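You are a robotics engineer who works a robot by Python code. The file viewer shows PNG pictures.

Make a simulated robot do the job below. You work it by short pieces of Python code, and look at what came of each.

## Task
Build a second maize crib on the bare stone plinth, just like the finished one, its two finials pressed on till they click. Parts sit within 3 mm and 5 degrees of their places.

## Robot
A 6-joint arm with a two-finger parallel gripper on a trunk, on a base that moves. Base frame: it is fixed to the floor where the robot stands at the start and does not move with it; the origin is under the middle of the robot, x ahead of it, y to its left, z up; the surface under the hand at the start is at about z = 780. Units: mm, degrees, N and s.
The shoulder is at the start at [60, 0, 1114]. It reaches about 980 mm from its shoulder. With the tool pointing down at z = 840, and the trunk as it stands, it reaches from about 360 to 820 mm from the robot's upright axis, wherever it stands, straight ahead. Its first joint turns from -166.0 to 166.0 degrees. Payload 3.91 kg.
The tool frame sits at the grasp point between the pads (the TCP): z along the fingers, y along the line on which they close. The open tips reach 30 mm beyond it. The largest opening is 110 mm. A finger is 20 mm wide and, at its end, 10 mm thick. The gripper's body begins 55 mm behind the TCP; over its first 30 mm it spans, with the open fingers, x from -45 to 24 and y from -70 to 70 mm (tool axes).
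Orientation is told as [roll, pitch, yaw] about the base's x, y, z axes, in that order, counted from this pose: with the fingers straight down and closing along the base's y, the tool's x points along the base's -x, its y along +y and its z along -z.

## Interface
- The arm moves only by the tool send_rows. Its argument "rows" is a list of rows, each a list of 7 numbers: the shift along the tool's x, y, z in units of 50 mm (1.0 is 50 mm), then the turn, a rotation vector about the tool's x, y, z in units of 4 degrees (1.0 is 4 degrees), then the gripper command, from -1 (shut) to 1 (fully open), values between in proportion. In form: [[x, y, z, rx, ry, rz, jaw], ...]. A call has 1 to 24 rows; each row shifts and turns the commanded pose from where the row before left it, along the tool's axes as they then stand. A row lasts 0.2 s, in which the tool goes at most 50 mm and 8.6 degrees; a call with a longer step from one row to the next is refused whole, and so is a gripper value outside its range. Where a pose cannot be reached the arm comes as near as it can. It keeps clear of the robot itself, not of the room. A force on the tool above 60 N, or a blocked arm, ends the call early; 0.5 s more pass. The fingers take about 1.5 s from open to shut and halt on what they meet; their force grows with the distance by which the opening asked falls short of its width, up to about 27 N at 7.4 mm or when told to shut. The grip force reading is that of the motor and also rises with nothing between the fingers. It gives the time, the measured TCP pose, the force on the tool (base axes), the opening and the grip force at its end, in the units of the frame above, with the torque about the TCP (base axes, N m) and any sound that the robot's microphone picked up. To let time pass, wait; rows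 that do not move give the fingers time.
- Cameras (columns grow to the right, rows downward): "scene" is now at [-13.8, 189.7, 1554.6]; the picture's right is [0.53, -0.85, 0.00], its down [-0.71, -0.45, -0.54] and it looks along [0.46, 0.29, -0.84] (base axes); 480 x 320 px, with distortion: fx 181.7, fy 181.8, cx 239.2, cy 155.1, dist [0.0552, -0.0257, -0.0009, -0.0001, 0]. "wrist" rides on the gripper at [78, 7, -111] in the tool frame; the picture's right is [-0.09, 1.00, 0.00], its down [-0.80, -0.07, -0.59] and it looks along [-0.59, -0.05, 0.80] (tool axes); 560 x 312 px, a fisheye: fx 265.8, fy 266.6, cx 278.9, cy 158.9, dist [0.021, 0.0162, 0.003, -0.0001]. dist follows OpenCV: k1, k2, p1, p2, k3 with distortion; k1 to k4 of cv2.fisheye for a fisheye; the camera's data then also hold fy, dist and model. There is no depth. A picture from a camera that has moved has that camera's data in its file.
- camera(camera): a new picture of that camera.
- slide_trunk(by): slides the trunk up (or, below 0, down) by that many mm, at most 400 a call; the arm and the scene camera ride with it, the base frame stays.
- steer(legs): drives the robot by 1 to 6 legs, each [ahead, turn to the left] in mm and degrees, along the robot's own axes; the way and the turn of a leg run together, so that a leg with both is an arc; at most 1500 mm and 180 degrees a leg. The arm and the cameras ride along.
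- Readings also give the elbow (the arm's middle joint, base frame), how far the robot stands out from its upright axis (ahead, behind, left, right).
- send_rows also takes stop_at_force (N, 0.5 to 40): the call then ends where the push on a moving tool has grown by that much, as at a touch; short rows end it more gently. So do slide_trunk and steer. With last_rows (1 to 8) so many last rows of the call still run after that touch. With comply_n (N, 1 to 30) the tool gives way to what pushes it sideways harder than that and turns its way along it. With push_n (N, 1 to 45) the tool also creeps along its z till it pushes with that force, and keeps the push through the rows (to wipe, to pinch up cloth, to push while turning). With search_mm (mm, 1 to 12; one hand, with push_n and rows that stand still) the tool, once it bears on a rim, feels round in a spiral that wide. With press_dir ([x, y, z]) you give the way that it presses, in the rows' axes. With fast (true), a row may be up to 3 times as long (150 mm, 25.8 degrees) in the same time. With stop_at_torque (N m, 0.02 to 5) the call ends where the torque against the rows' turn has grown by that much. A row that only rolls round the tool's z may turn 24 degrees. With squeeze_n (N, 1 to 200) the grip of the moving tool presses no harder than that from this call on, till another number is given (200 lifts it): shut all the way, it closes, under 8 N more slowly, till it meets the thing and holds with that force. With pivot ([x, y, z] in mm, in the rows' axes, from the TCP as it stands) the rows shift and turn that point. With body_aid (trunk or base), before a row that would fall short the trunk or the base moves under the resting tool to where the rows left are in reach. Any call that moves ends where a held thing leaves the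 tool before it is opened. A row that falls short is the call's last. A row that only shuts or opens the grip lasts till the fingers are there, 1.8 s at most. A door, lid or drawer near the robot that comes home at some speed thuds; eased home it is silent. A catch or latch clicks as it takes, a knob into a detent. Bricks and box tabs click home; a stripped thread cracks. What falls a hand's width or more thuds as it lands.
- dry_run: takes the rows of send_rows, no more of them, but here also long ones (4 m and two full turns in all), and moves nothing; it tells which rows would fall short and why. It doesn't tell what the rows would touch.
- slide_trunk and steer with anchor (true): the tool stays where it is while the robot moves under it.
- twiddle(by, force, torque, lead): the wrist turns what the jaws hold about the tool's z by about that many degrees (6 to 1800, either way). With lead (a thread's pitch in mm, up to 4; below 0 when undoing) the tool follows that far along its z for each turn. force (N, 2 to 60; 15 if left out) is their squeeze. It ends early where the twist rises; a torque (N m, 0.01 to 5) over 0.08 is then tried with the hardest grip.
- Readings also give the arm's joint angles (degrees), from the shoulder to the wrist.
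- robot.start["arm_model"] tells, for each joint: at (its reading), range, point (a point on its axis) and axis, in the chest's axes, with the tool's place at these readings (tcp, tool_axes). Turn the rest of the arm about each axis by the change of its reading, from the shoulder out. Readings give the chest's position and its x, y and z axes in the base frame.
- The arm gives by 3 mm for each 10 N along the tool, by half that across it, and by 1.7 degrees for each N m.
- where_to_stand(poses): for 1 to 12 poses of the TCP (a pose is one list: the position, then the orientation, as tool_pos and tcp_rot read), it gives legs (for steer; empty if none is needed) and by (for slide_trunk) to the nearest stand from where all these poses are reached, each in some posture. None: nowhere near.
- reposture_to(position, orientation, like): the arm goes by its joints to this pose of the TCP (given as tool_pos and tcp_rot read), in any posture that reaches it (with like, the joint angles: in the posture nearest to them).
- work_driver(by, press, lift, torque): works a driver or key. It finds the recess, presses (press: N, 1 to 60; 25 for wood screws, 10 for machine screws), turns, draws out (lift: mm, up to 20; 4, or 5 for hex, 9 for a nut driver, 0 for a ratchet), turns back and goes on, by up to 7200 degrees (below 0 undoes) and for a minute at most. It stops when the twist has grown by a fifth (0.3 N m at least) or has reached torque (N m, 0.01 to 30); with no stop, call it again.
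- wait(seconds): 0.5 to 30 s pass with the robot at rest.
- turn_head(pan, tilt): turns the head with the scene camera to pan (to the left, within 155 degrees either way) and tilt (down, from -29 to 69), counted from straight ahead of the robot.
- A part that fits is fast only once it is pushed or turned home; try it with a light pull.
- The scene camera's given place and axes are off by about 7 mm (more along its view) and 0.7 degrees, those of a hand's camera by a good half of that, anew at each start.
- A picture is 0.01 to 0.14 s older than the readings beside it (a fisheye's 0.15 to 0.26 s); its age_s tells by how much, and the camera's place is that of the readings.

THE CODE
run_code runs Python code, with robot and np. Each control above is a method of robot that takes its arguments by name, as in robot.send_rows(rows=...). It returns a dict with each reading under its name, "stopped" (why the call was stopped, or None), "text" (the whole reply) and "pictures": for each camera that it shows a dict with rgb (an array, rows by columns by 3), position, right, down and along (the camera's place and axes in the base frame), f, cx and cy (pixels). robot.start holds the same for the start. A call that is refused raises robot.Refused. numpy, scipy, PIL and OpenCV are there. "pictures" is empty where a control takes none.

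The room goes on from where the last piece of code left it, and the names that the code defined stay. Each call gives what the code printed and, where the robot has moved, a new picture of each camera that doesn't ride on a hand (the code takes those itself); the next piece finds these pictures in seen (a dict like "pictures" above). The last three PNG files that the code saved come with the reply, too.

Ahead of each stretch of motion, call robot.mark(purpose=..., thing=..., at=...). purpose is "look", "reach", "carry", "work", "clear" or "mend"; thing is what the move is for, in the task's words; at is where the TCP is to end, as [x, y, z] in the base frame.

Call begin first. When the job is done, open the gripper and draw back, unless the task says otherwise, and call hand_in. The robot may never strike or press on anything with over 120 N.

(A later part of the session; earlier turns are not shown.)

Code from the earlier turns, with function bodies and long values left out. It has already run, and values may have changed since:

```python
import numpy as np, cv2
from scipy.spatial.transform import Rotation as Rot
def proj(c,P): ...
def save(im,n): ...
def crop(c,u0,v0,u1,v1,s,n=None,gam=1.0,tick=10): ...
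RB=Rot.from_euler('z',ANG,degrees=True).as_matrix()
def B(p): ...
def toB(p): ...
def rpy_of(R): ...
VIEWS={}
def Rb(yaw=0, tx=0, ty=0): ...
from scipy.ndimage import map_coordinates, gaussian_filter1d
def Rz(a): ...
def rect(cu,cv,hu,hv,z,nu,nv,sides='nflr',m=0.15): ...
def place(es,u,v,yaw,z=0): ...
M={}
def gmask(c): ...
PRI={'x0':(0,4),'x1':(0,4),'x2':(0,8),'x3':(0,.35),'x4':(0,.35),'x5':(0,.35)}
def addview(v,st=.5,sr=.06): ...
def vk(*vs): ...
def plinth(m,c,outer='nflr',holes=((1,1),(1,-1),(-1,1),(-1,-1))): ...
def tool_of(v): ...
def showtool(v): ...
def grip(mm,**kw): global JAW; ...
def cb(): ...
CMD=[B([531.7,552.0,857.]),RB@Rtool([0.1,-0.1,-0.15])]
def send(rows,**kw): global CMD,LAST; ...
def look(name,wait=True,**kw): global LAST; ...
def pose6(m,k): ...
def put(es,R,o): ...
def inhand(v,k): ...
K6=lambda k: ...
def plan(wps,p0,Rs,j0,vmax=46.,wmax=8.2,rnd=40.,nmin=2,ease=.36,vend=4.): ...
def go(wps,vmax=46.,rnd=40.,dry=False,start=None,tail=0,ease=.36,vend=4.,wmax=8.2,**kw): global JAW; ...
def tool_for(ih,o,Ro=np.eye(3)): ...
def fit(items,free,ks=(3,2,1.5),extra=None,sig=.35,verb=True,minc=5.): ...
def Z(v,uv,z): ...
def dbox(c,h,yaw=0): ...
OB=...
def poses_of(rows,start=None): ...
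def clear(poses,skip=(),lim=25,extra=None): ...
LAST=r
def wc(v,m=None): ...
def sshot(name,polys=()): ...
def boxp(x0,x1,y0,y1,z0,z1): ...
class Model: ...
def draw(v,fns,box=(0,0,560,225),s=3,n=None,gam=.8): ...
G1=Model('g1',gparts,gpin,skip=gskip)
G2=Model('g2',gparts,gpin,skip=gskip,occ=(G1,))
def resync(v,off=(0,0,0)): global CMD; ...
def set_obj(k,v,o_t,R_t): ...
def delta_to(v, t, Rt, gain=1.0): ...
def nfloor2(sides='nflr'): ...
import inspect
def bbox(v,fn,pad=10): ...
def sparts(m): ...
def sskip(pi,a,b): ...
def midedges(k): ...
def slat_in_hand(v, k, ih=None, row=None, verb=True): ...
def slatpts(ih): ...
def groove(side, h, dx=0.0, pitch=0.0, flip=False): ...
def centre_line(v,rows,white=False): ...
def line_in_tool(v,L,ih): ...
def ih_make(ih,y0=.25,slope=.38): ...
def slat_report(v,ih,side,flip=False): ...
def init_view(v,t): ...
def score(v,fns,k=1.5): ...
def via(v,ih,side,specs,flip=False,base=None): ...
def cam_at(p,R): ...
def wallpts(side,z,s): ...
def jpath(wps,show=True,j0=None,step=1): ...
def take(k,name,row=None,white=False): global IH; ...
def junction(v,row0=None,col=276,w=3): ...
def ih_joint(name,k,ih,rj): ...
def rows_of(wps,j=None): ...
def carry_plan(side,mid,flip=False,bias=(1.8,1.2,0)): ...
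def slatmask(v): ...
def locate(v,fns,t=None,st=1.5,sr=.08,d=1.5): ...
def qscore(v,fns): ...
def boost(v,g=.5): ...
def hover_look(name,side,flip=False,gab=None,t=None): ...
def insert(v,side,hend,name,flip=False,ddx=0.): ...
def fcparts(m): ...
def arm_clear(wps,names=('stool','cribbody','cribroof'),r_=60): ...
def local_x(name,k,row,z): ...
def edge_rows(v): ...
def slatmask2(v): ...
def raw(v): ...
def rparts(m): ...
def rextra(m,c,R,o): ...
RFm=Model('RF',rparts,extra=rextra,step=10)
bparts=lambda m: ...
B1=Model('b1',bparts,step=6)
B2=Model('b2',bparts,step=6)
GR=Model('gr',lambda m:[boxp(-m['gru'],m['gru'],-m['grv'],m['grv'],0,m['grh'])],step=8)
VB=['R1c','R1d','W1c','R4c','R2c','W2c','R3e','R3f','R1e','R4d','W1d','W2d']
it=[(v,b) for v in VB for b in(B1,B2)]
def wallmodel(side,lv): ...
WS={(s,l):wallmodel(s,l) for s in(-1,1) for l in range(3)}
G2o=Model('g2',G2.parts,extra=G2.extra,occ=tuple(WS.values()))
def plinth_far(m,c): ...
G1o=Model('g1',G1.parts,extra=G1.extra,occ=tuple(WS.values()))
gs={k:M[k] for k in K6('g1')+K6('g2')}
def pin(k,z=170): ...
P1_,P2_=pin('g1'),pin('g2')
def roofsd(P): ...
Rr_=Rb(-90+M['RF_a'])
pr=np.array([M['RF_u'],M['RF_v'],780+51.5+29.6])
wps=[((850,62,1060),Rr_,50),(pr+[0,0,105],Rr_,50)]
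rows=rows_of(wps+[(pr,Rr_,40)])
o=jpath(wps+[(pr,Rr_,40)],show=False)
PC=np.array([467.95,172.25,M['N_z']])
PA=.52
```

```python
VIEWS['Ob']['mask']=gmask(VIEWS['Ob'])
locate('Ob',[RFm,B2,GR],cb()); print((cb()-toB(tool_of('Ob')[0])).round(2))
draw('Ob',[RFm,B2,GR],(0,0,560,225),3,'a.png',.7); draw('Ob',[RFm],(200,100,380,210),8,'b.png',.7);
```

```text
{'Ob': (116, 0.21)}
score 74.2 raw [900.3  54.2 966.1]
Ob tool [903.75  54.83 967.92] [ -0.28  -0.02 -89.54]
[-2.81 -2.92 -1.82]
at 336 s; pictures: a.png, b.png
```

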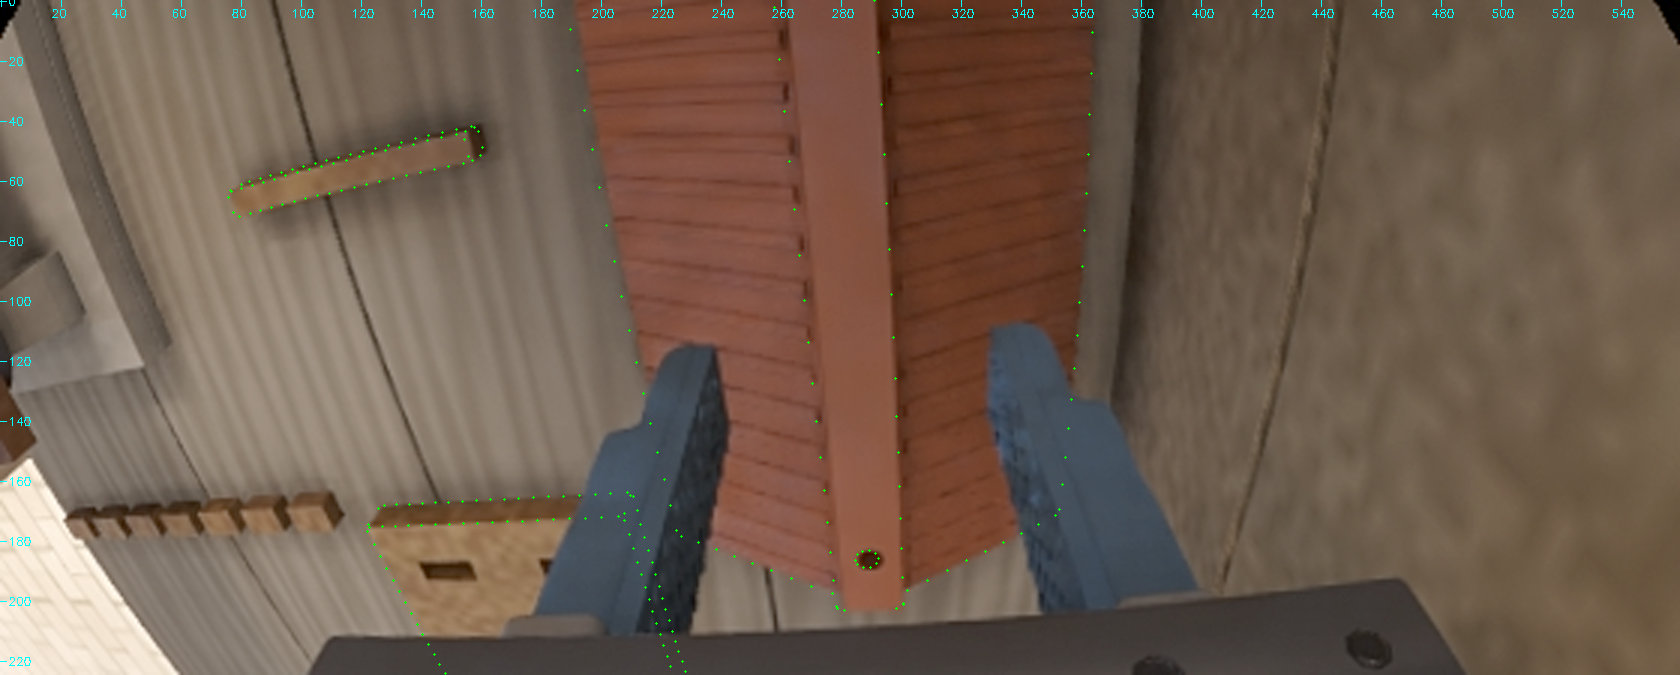

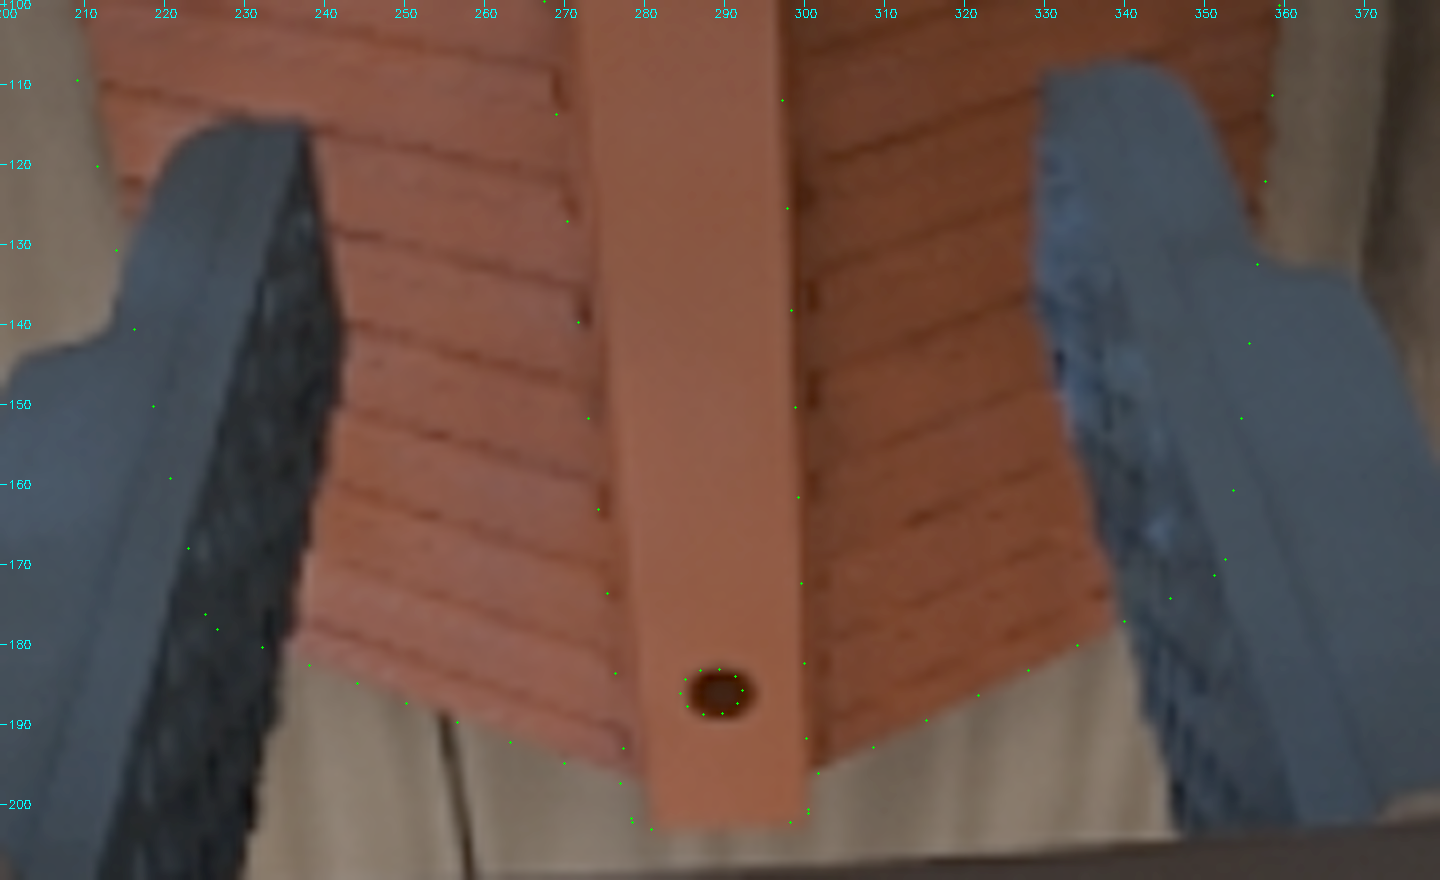

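```python
M['Rr']=12.1; M['RF_u']+=1.2; M['RW']=89.5
VR2=['R1c','W1c','R4c','R2c','W2c','R3e','R3f','Oa','Ob','Gd','Gh','Gb','D3a','Fg']
it=[(v,RFm) for v in VR2]+[('Ob',B2),('Ob',GR)]
for v in('Gd','Gh','Gb','D3a','Fg'):
    for i in range(6): PRI[v+'.%d'%i]=(M[v+'.%d'%i],1. if i<3 else .06)
fit(it,['RF_u','RF_v','RF_a','RL','RLr','RW','Re','RH','Rsl','Rr','Rhr','Rhv']+vk('Ob','Gd','Gh','Gb','D3a','Fg'),ks=(2,1.5,1.5),minc=3.); showtool('Ob')
draw('Ob',[RFm],(180,0,380,210),5,'b.png',.7);
def ribprof(v,side,ys=np.arange(-150,80,.25),xs=None,R_=None,o=None):
    if R_ is None: R_,o=pose6(M,'RF')
    c=wc(v); xs=np.arange(22,80,1.5) if xs is None else xs
    X,Y=np.meshgrid(xs,ys); P=np.stack([side*X,Y,M['Re']+(M['RW']-X)*M['Rsl']+.3],-1).reshape(-1,3)@R_.T+o
    q=proj(c,P@RB.T); im=np.log(VIEWS[v].get('rgb0',VIEWS[v]['rgb'])[...,0].astype(float)+3); im=im-cv2.GaussianBlur(im,(0,0),5)
    ok=(q[:,0]>1)&(q[:,0]<558)&(q[:,1]>1)&(q[:,1]<310); i=np.clip(q.round().astype(int),0,[559,311]); ok&=~cv2.dilate(VIEWS[v]['mask'].astype(np.uint8),np.ones((7,7)))[i[:,1],i[:,0]].astype(bool)
    g=np.where(ok,map_coordinates(im,[q[:,1],q[:,0]],order=3,mode='nearest'),0).reshape(X.shape); n=ok.reshape(X.shape).sum(1)
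    return ys,np.where(n>5,g.sum(1)/np.maximum(n,1),np.nan)
def minima(ys,g,th=-.012):
    return [round(float(ys[i]),2) for i in range(8,len(g)-8) if g[i]<th and g[i]==np.min(g[i-8:i+9])]
for s in(-1,1): print(s,minima(*ribprof('Ob',s)))
```

```text
RF_u=900.60(0.13) RF_v=52.21(0.10) RF_a=0.24(0.02) RL=159.15(0.11) RLr=159.03(0.18) RW=88.09(0.08) Re=6.64(0.15) RH=59.80(0.12) Rsl=0.57(0.00) Rr=12.84(0.06) Rhr=4.57(0.07) Rhv=131.39(0.11)
{'R1c': (87, 0.21), 'W1c': (93, 0.25), 'R4c': (84, 0.28), 'R2c': (114, 0.25), 'W2c': (92, 0.18), 'R3e': (72, 0.17), 'R3f': (75, 0.16), 'Oa': (141, 0.25), 'Ob': (128, 0.22), 'Gd': (80, 0.25), 'Gh': (100, 0.23), 'Gb': (135, 0.14), 'D3a': (39, 0.21), 'Fg': (88, 0.31)}
Ob tool [902.44  54.74 967.83] [ -0.3    0.02 -89.52]
-1 [-132.25, -116.25, -100.25, -90.25, -84.5, -68.5, -62.5, -58.75, -53.25, -36.5, -26.25, -20.5, -10.25, -4.5, 5.75, 11.5, 21.75, 27.5, 38.0, 43.5, 54.0, 59.25, 69.75]
1 [-117.25, -101.0, -85.0, -69.0, -53.0, -37.0, -26.75, -21.0, -10.75, -4.75, 5.5, 11.25, 21.5, 27.25, 37.75, 43.25, 53.75, 59.5]
at 336 s; pictures: b.png
```

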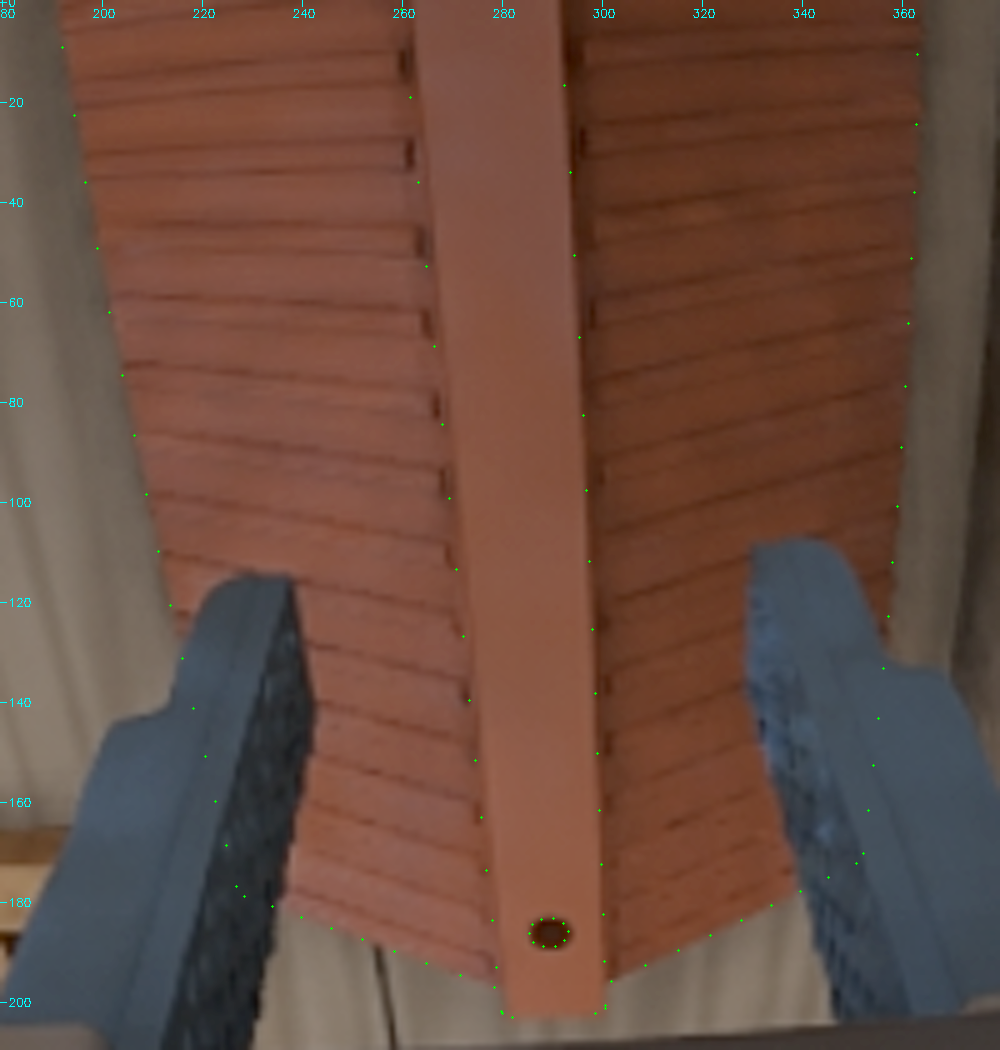

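```python
Rr_=Rb(-90+M['RF_a']); pr=np.array([M['RF_u']-.4,M['RF_v']+.4,780+52.5+29.6])
q,Q=delta_to('Ob',pr,Rr_); print(q)
go([(q+[0,0,30],Q,38),(q,Q,38)],vmax=30)
look('Oc',show=False); VIEWS['Oc']['mask']=gmask(VIEWS['Oc'])
def ribedges(m,c):
    es=[]; x=np.linspace(24,80,7)
    for s in(1,-1):
        for yc in np.arange(-56,73,16):
            for dy in(-2.85,2.85):
                T=np.array([s,0,-m['Rsl']]); es.append((np.stack([s*x,np.full_like(x,yc+dy),m['Re']+(m['RW']-x)*m['Rsl']+.3],1),np.tile(T/np.linalg.norm(T),(7,1))))
    R_,o=pose6(m,'RF'); return put(es,R_,o)
def rib_offset(v):
    out=[]
    for s in(-1,1):
        ys,g=ribprof(v,s,np.arange(-30,66,.25)); mi=np.array(minima(ys,g)); pr_=[(a+b)/2 for a,b in zip(mi[:-1],mi[1:]) if 4.5<b-a<7]
        out+=[((y-8+8)%16)-8 for y in pr_]
    print('rib offsets',np.round(out,2)); return float(np.median(out))
locate('Oc',[RFm,B2,GR],pr); rib_offset('Oc')
draw('Oc',[RFm,B2,GR],(0,0,560,225),3,'a.png',.7);
```

```text
[898.6997303   49.78728648 860.36826854]
rows 10
t 338.5 tcp(b) [897.5  48.4 859.2] rpy(b) [ -0.1  -0.2 -89.7] F(b) [0.1 0.2 0.3] M(b) [-0.05 -0.03  0.02] w 38.5 gf 0.0 stop None
   > joints allow a turn about the tool's z of: [90.0, -250.0]
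   cmd [898.7  49.8 860.4] [  0.3   -0.01 -89.98]
mean force [ 0.6 -0.9  0.2] M [-0.021 -0.024  0.01 ]
Oc cam-derived tcp [894.84  50.81 858.09] [ -0.13  -0.12 -89.82]
{'Oc': (78, 0.28)}
score 45.3 raw [894.8  50.8 858.1]
Oc tool [897.76  51.55 860.76] [ -0.21  -0.09 -89.82]
rib offsets [0.   0.5  0.5  0.5  0.   0.25 0.5 ]
at 339 s; pictures: scene, a.png
```

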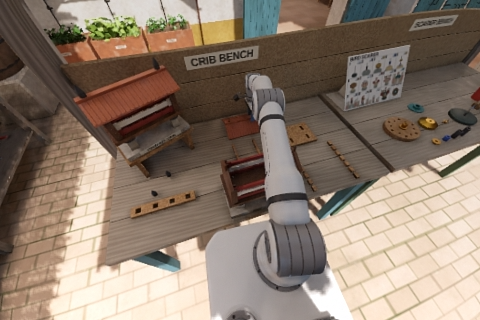

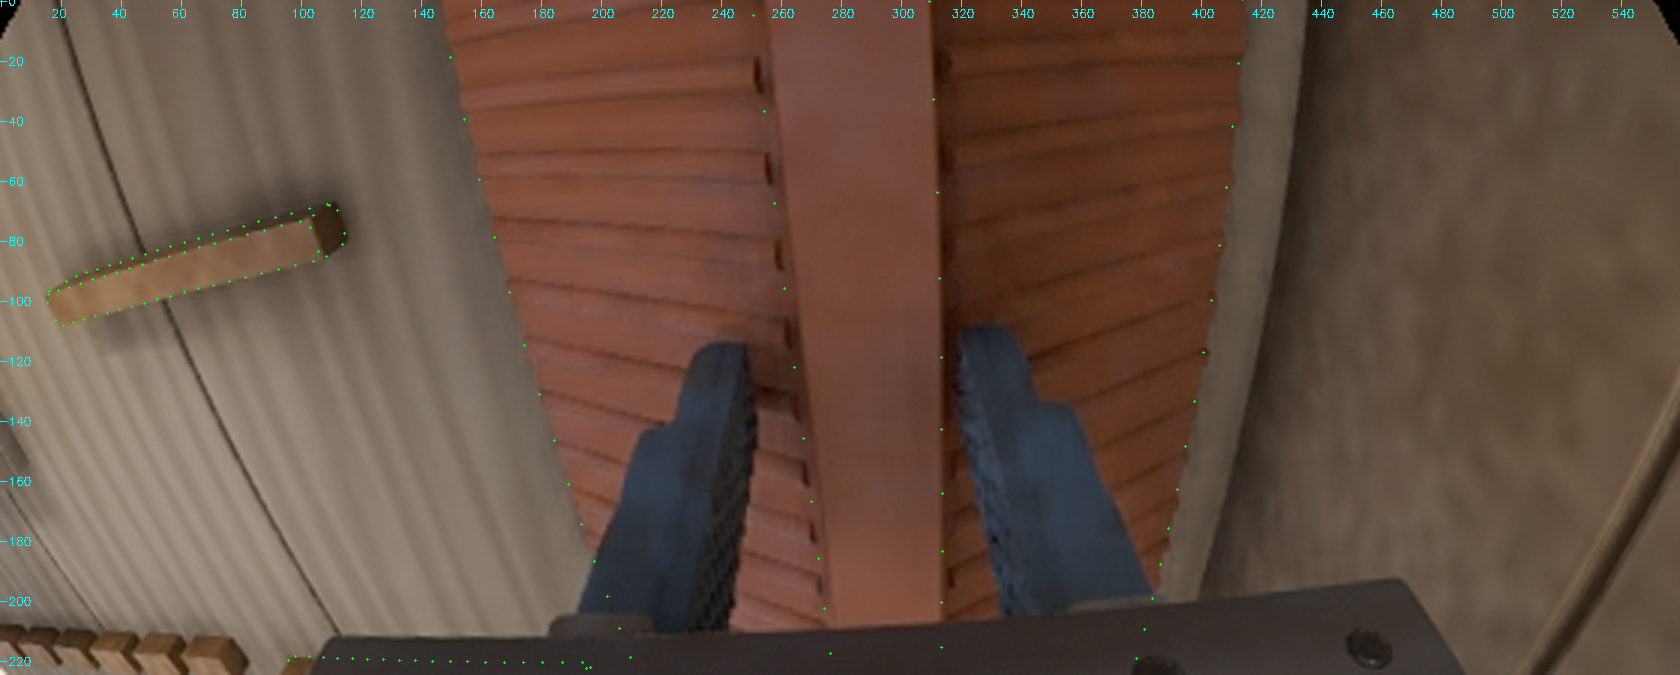

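```python
go([(cb()+[2.9,.3,0],CMD[1],31)],vmax=1.6,vend=1.6)
grip(0)
look('Od',show=False); VIEWS['Od']['mask']=gmask(VIEWS['Od'])
def ridge(m,c):
    y=np.linspace(-25,66,24); es=[(np.stack([np.full_like(y,s*m['Rr2']),y,np.full_like(y,m['RH'])],1),np.tile([0,1.,0],(24,1))) for s in(1,-1)]
    y=np.linspace(-60,70,24); es+=[(np.stack([np.full_like(y,s*m['RW']),y,np.full_like(y,m['Re'])],1),np.tile([0,1.,0],(24,1))) for s in(1,-1)]
    R_,o=pose6(m,'RF'); return put(es,R_,o)
M['Rr2']=12.1
addview('Od',1.5,.08); init_view('Od',(900.6,51.6,860.8))
fit([('Od',ridge),('Od',ribedges),('Od',B2)],vk('Od')+['Rr2'],ks=(3,2,1.5),minc=2.); showtool('Od'); rib_offset('Od')
draw('Od',[ridge,ribedges,B2],(0,0,560,225),3,'a.png',.7); draw('Od',[],(220,90,350,210),7,'b.png',.6);
```

```text
rows 2
t 339.8 tcp(b) [901.9  49.6 859. ] rpy(b) [  0.3  -0.3 -89.8] F(b) [ 1.  -0.3  0.2] M(b) [ 0.03 -0.01  0.01] w 31.4 gf 0.1 stop None
   > joints allow a turn about the tool's z of: [90.0, -250.0]
   cmd [901.6  50.1 860.4] [  0.3   -0.01 -89.98]
t 340.5 tcp(b) [900.9  49.8 860. ] rpy(b) [  0.4  -0.3 -89.8] F(b) [-0.8  0.1  1.2] M(b) [-0.01  0.01 -0.01] w 23.7 gf 26.8 stop None
   > mean force: [-0.17, -0.13, 0.62]
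   > joints allow a turn about the tool's z of: [90.0, -250.0]
   cmd [901.6  50.1 860.4] [  0.3   -0.01 -89.98]
mean force [-0.84  1.87  1.  ] M [ 0.088 -0.254  0.03 ]
Od cam-derived tcp [898.88  51.35 860.06] [  0.3   -0.21 -89.84]
Rr2=11.79(0.04)
{'Od': (201, 0.26)}
Od tool [900.02  51.92 861.61] [  0.27  -0.18 -89.69]
rib offsets [0.75 0.75 0.62 0.38 0.75 0.88 0.88]
at 341 s; pictures: scene, a.png, b.png
```

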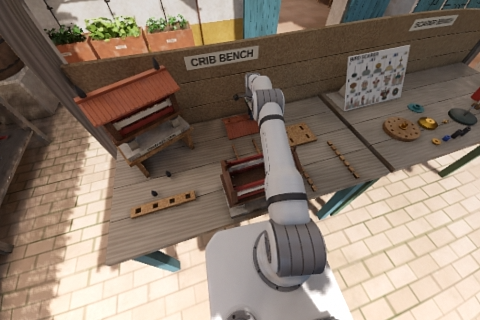

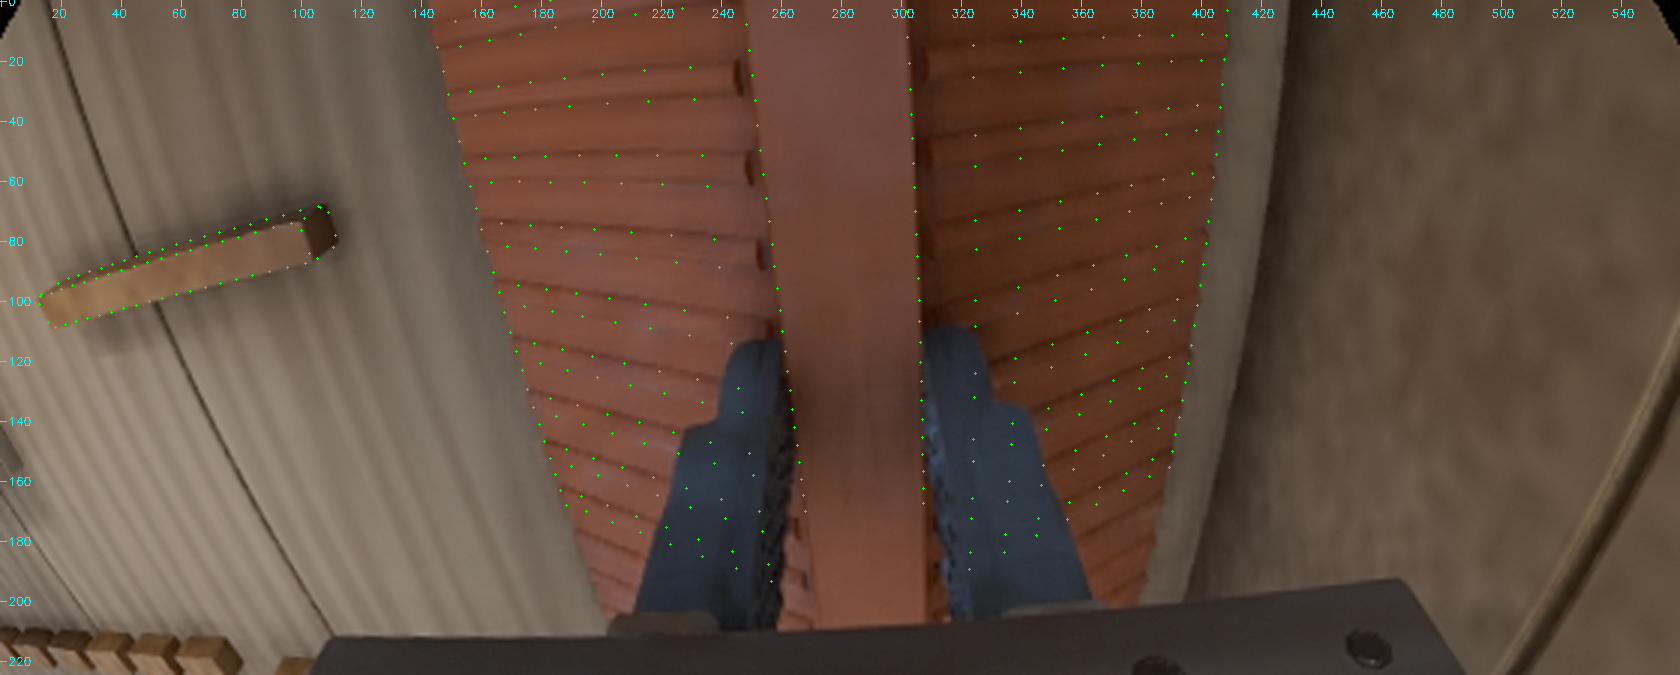

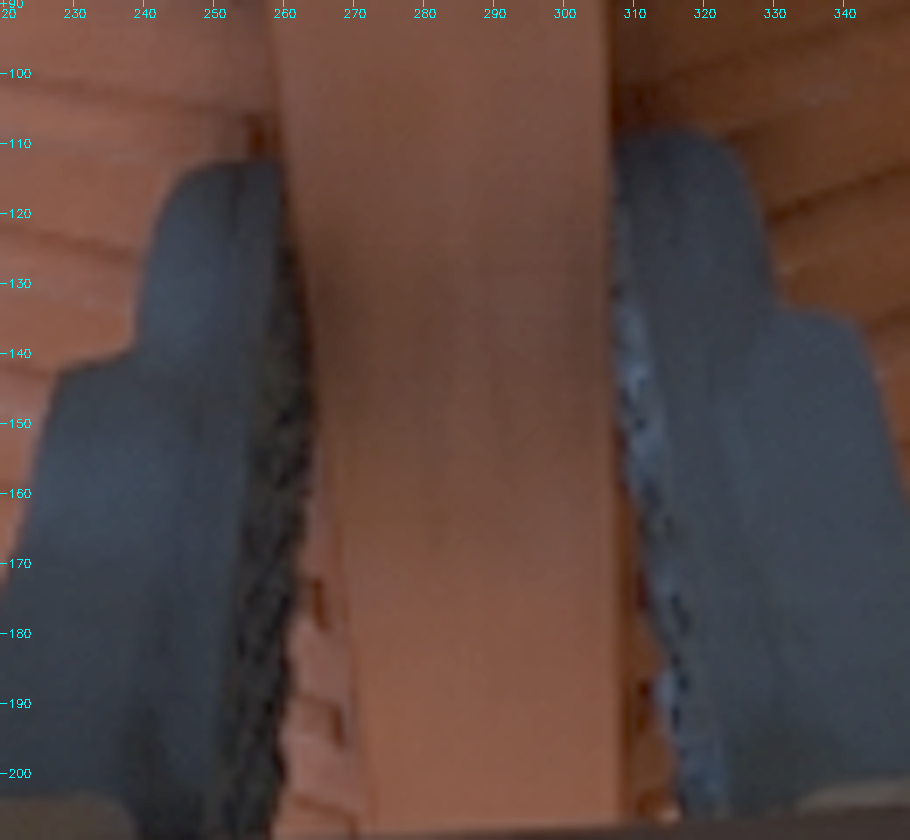

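```python
M['RF_v']+=.75; IHR=inhand('Od','RF'); print(IHR[0].round(2),Rot.from_matrix(IHR[1]).as_euler('xyz',degrees=True).round(2))
def roof_pose(h,du=0,dv=0): return PC+[du,dv,97.4+h],Rz(PA)
pe,Re=tool_for(IHR,*roof_pose(0)); print(pe,rpy_of(RB.T@Re))
robot.mark(purpose='carry',thing='roof',at=list(B(pe)))
c0=cb(); go([(c0+[-3,0,30],CMD[1])],vmax=14)
look('Oe',show=False); VIEWS['Oe']['mask']=gmask(VIEWS['Oe'])
def roof_in_hand(v,ih):
    set_obj('RF',v,*ih)
    for k,s in zip(K6('RF'),(1.,1.,1.,.5,.5,.5)): PRI[k]=(M[k],s)
    fit([(v,ridge),(v,ribedges)],K6('RF'),ks=(2.5,2,1.5),minc=2.,verb=False); o=rib_offset(v)
    for k in K6('RF'): PRI.pop(k)
    ih=inhand(v,'RF'); print(v,ih[0].round(2),Rot.from_matrix(ih[1]).as_euler('xyz',degrees=True).round(2)); return ih
a_=roof_in_hand('Od',IHR); b_=roof_in_hand('Oe',IHR)
draw('Oe',[ridge,ribedges,B2],(0,0,560,225),3,'a.png',.7);
```

```text
[ 1.29  0.2  81.61] [-179.82   -0.27   90.07]
[ 467.37353646  171.19869206 1063.15904786] [  0.27436443  -0.17719395 -89.41165806]
rows 6
t 343.2 tcp(b) [898.9  49.3 890.4] rpy(b) [  0.4  -0.3 -89.8] F(b) [ 0.5 -0.  -9.9] M(b) [-0.05  0.03  0.02] w 23.7 gf 26.5 stop None
   > joints allow a turn about the tool's z of: [90.0, -250.0]
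   cmd [898.6  50.1 890.4] [  0.3   -0.01 -89.98]
mean force [ 0.38  0.38 -9.4 ] M [-0.032  0.002 -0.05 ]
Oe cam-derived tcp [897.19  50.19 889.47] [  0.28  -0.22 -89.81]
rib offsets [-0.75 -0.75 -0.75 -0.75 -0.75 -0.62]
Od [ 2.12  0.18 81.9 ] [-179.56   -0.33   90.03]
rib offsets [-0.75 -0.75 -0.88 -0.75 -0.62 -0.62]
Oe [ 2.13  0.12 81.9 ] [-179.55   -0.35   90.09]
at 344 s; pictures: scene, a.png
```

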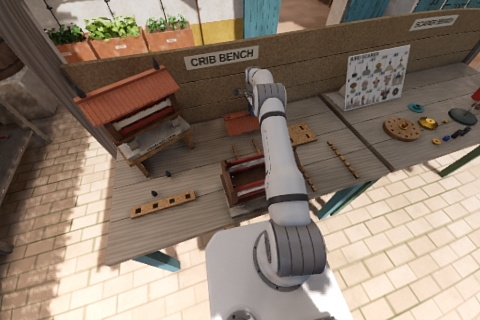

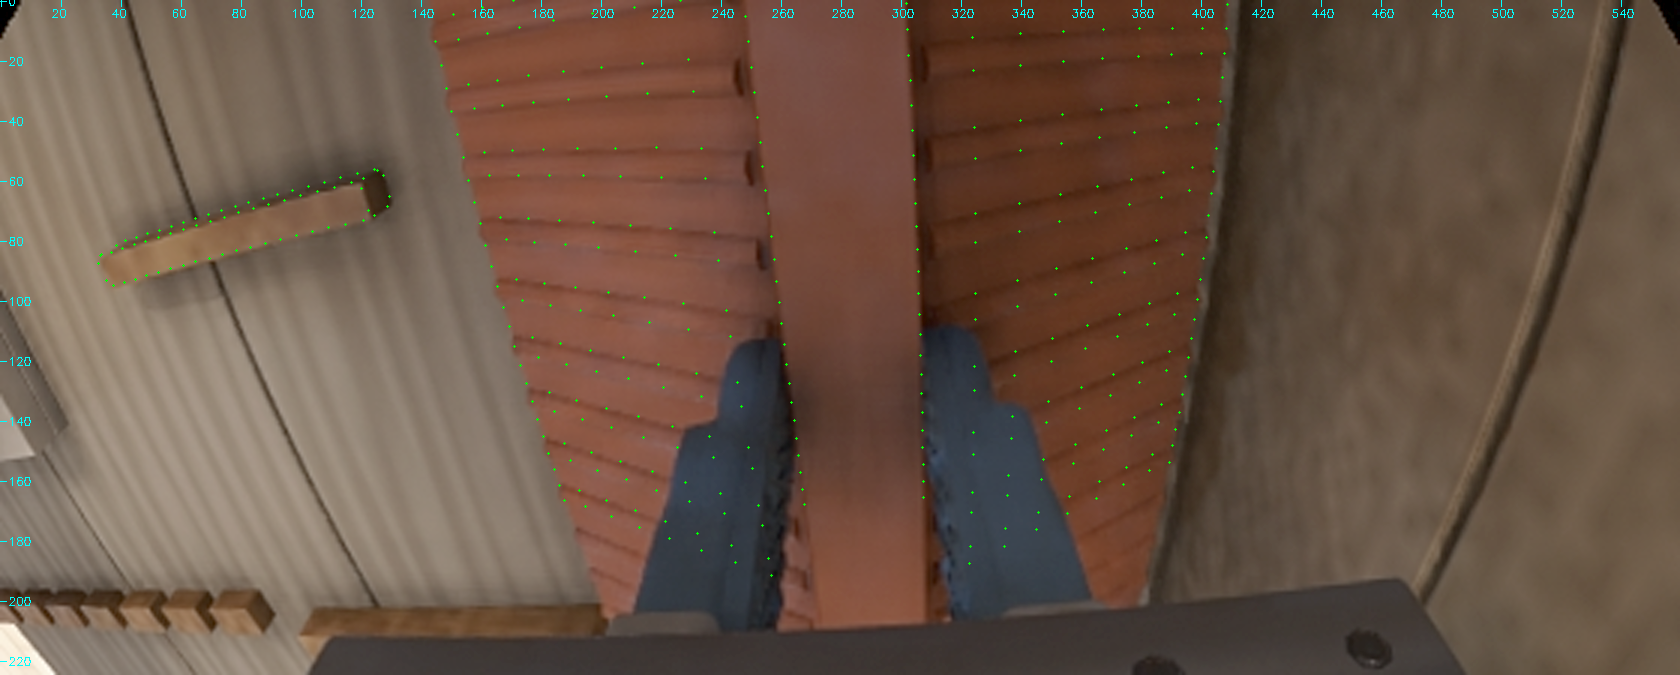

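```python
def roofpts(ih):
    X,Y=np.meshgrid(np.linspace(-90,90,37),np.linspace(-159,159,65)); Zz=np.minimum((87.7-np.abs(X))*.575,46.6).clip(0)
    P=np.vstack([np.stack([X,Y,Zz],-1).reshape(-1,3),np.stack([X,Y,Zz+7],-1).reshape(-1,3)]); return P@ih[1].T+ih[0]
OB.pop('roof',None)
ph,Rh=tool_for(IHR,*roof_pose(36)); ph=ph+[1.,-.5,0]; print(ph)
wps=[((860,58,1010),CMD[1]),((740,105,1160),Rh),((500,168,1160),Rh),(ph+[0,0,25],Rh),(ph,Rh)]
rows,_=plan([(B(w[0]),)+tuple(w[1:]) for w in wps],CMD[0],CMD[1],0,vmax=32); print(len(rows)); clear(poses_of(rows),extra=roofpts(IHR),lim=40); o=jpath(wps+[(pe,Re)],show=False); print(o.min(0).round(0),o.max(0).round(0)); go(wps+[(pe,Re)],dry=True)
```

```text
[ 468.37353646  170.69869206 1099.15904786]
26
[((9.6, 25), ('held', 'g1pin')), ((9.7, 25), ('held', 'g2pin')), ((16.6, 0), ('held', 'backboard')), ((29.6, 25), ('held', 'g1')), ((29.7, 25), ('held', 'g2')), ((33.6, 25), ('held', 'g1postN')), ((33.8, 25), ('held', 'g2postN')), ((34.4, 25), ('held', 'g2postF')), ((34.7, 25), ('held', 'g1postF')), ((37.4, 0), ('held', 'table'))]
[ 4. -9. 47. -0. 42. 77.  0.] [  8.  68. 140.   0.  69.  80.   0.]
every row is in reach
at 344 s; pictures: scene
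```

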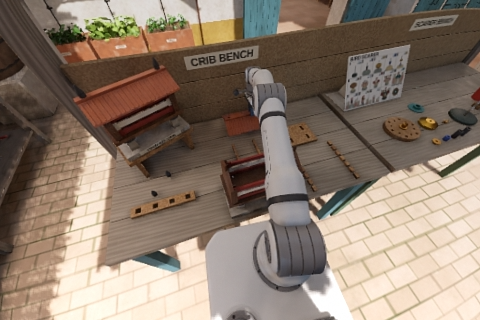

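```python
go(wps,vmax=36)
look('Of',show=False)
def roofmask(v,ih):
    set_obj('RF',v,*ih); R_,o=pose6(M,'RF'); c=wc(v); m=gmask(VIEWS[v]).astype(np.uint8)
    for y in np.arange(-159,100,10.):
        P=np.array([[x,y+dy,z] for dy in(0,10) for x,z in[(-91,0),(-91,8),(0,62),(91,8),(91,0)]])@R_.T+o
        cv2.fillConvexPoly(m,cv2.convexHull(proj(c,P@RB.T).round().astype(np.int32)),1)
    VIEWS[v]['mask']=cv2.dilate(m,np.ones((3,3)))>0
VIEWS['Of']['mask']=gmask(VIEWS['Of']); roof_in_hand('Of',IHR)
roofmask('Of',IHR); locate('Of',[B1,B2,GR],cb(),sr=.06); print((cb()-toB(tool_of('Of')[0])).round(2))
def roof_report(v,ih):
    p,R=tool_of(v); o0,R0_=roof_pose(0); out=[]
    for y in(131.5,-131.5):
        q=toB(p+R@(ih[0]+ih[1]@[0,y,46.6])); out.append(R0_.T@(q-o0)-[0,y,46.6])
    print('left hole off',out[0].round(2),'right hole off',out[1].round(2)); return out
roof_report('Of',IHR)
draw('Of',[B1,B2,GR],(0,0,560,312),3,'a.png',.7);draw('Of',[B1,B2,GR],(380,0,520,200),6,'b.png',.7);
```

```text
rows 24
t 349.6 tcp(b) [ 470.2  169.7 1098.1] rpy(b) [  0.2  -0.2 -89.4] F(b) [ 0.5 -0.2 -8.7] M(b) [-0.05  0.02 -0.03] w 23.7 gf 27.1 stop None
   > joints allow a turn about the tool's z of: [90.0, -250.0]
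   cmd [ 468.4  170.7 1099.2] [  0.27  -0.18 -89.41]
mean force [ 0.61 -0.36 -8.9 ] M [-0.024  0.021  0.02 ]
Of cam-derived tcp [ 466.71  170.66 1097.58] [  0.27  -0.3  -89.35]
rib offsets [ 0.88  0.5   0.5   0.38  0.38  0.5   0.12 -0.25 -0.5  -0.62 -0.88]
Of [ 1.25  0.63 80.85] [179.24  -0.08  89.54]
{'Of': (91, 0.2)}
score 73.2 raw [ 466.7  170.7 1097.6]
Of tool [ 468.51  170.34 1098.53] [  0.3   -0.33 -89.33]
[-0.13  0.36  0.63]
left hole off [ 0.96 -0.97 35.  ] right hole off [ 1.32 -0.96 35.72]
at 350 s; pictures: scene, a.png, b.png
```

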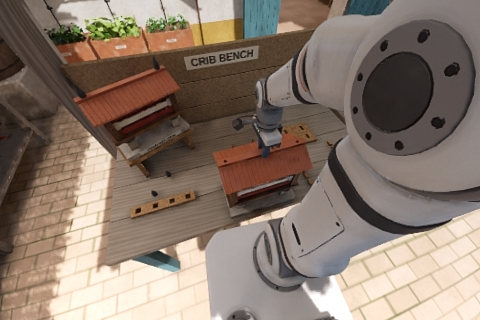

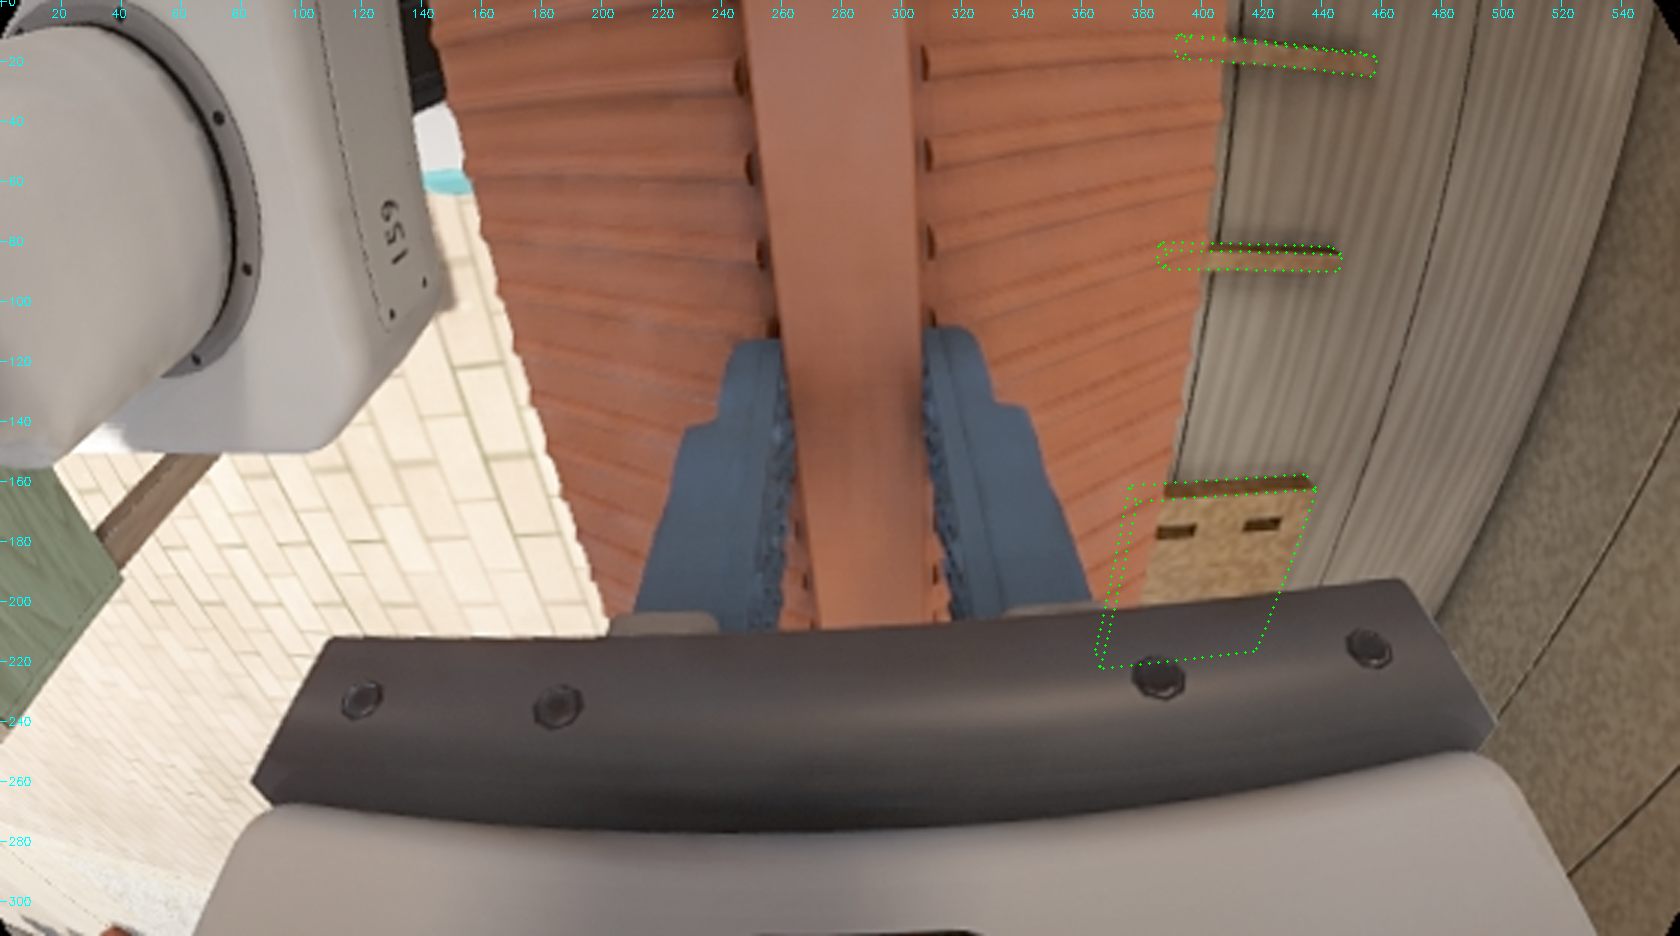

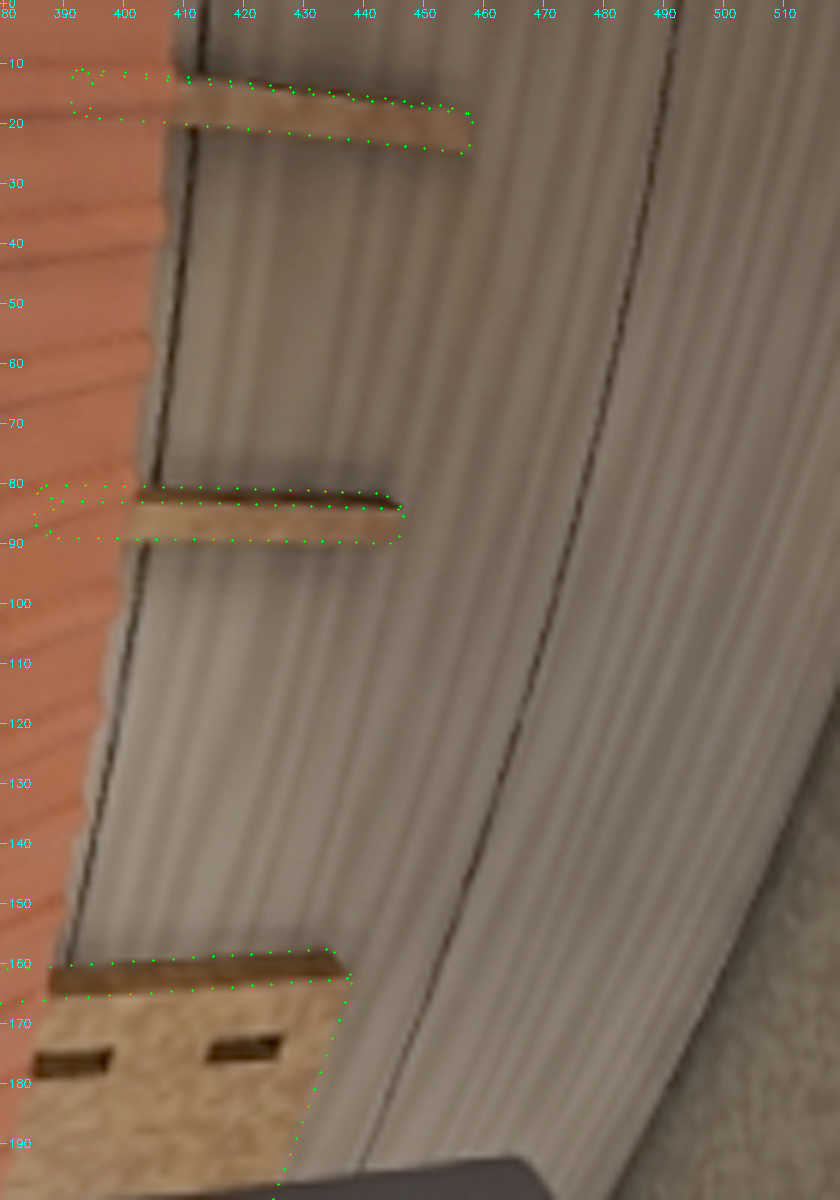

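```python
def seam(v,u0,vs):
    c=wc(v); im=np.log(VIEWS[v].get('rgb0',VIEWS[v]['rgb']).astype(float).mean(2)+3); us=np.arange(u0-8,u0+8,.2); out=[]
    for vv in vs:
        U,V=np.meshgrid(us,np.arange(vv-12,vv+12,1.)); q=proj(c,np.stack([U,V,np.full_like(U,780)],-1).reshape(-1,3)@RB.T)
        if q[:,0].max()>558 or q[:,1].min()<1 or q[:,1].max()>192: out.append(np.nan); continue
        g=map_coordinates(im,[q[:,1],q[:,0]],order=3).reshape(U.shape).mean(0); i=int(np.argmin(gaussian_filter1d(g,3))); out.append(us[i])
    return np.round(out,1)
print(Z('Of',(409,50),780),Z('Of',(486,50),780))
for v in['R1c','W1c','R4c','R2c','W2c','R3e','Oa','Of']: print(v,seam(v,681,[150,120,30,0,-30]),seam(v,841,[260,235] if v not in('Of',) else [200,150,50,0,-50]))
save(np.hstack([draw(v,[],(225,0,335,130),6,None,.7) for v in('Oe','Of')]),'a.png')
```

```text
[683.2 145.5 780. ] [850.6 158.4 780. ]
R1c [684.2 684.4 684.4   nan   nan] [844.8 845.2]
W1c [684.4 684.6 685.    nan   nan] [845.8 846. ]
R4c [684.  684.4 684.8   nan   nan] [845.2 845.6]
R2c [684.4 684.6   nan   nan   nan] [845.6 845.8]
W2c [684.8 685.  684.6   nan   nan] [846.  846.2]
R3e [684.6 685.  684.8 684.8 684.2] [846.2 846.4]
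Oa [685.  685.2 685.2 685.6 677.6] [nan nan]
Of [683.6 683.6 683.6 684.  683.8] [845.  845.2 845.6 845.6 846. ]
at 350 s; pictures: a.png
```

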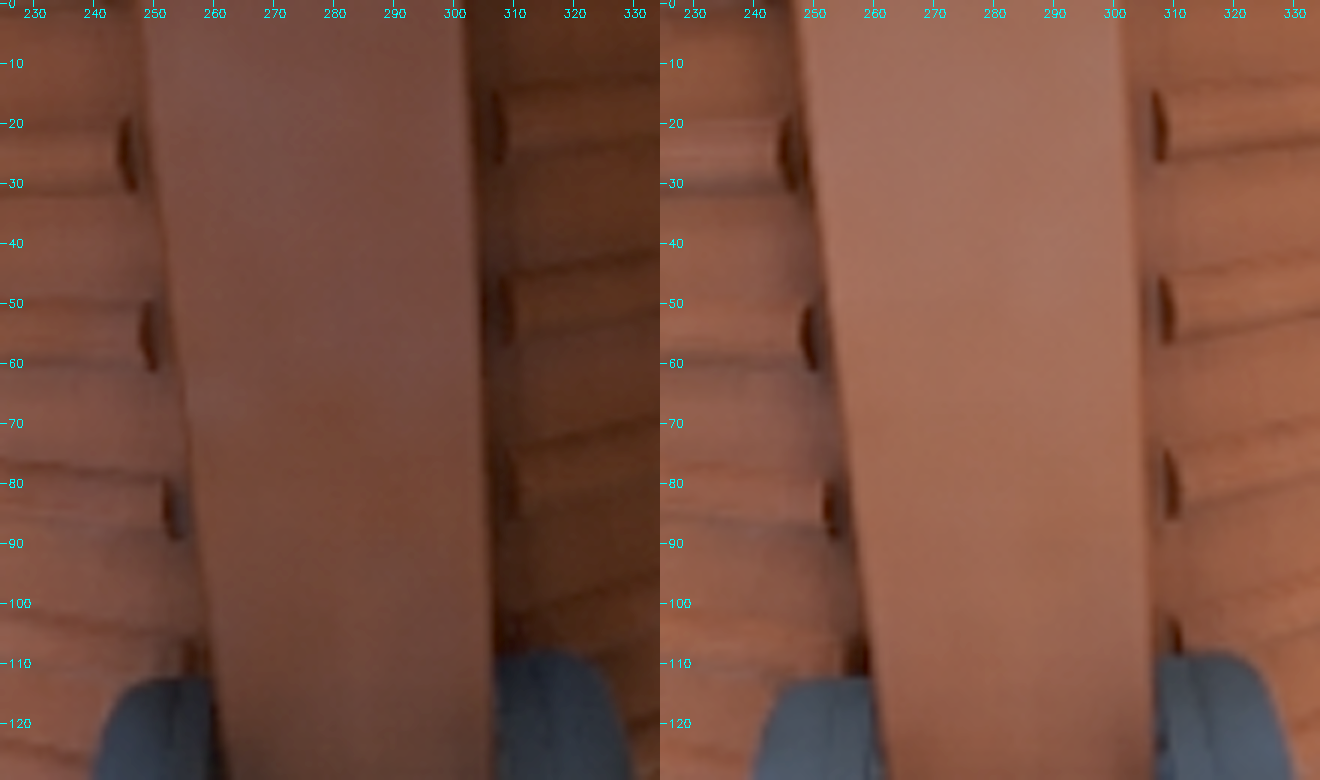

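```python
init_view('Of',toB(tool_of('Of')[0])+[.8,0,0]); roof_report('Of',IHR)
W=[delta_to('Of',*tool_for(IHR,*roof_pose(h))) for h in(31,-4)]
rows,_=plan([(B(W[0][0]),W[0][1])],CMD[0],CMD[1],0,vmax=2.5,ease=1,vend=2.5)
r2_,_=plan([(B(W[1][0]),W[1][1])],B(W[0][0]),W[0][1],0,vmax=2.8,ease=1,vend=2.8)
C0=cb(); r=send(rows+r2_,stop_at_force=4.)
look('Og',show=False); roofmask('Og',IHR); locate('Og',[B1,B2,GR],toB(tool_of('Of')[0])+cb()-C0,sr=.06); roof_report('Og',IHR); print(seam('Og',681,[150,120,30,0,-30]))
save(np.hstack([draw(v,[],(225,0,335,130),6,None,.7) for v in('Of','Og')]),'a.png')
c=sshot('Sn'); crop(c,200,110,340,230,8,'b.png',.8)
```

```text
left hole off [ 1.76 -0.98 35.  ] right hole off [ 2.12 -0.97 35.72]
t 353.5 tcp(b) [ 467.2  170.6 1066. ] rpy(b) [  0.2  -0.2 -89.4] F(b) [-0.4  0.3 -9.1] M(b) [0.03 0.02 0.04] w 23.7 gf 27.2 stop stopped in row 14: the force on the tool changed by as much as was asked; the commanded pose now lies on the row's line, as far along as the tool got
   > joints allow a turn about the tool's z of: [90.0, -250.0]
   > stopped in row 14: the force on the tool changed by as much as was asked; the commanded pose now lies on the row's line, as far along as the tool got
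   cmd [ 466.4  171.6 1066. ] [  0.25  -0.03 -89.5 ]
mean force [-0.28  0.12 -7.7 ] M [0.209 0.032 0.03 ]
Og cam-derived tcp [ 463.46  171.64 1066.22] [  0.36  -0.27 -89.28]
{'Og': (104, 0.16)}
score 85.1 raw [ 463.5  171.6 1066.2]
Og tool [ 465.63  171.58 1066.62] [  0.39  -0.29 -89.27]
left hole off [-1.99  0.32  3.19] right hole off [-1.36  0.33  3.72]
[683.4 683.6 683.8 683.6 683.8]
at 354 s; pictures: scene, a.png, b.png
```

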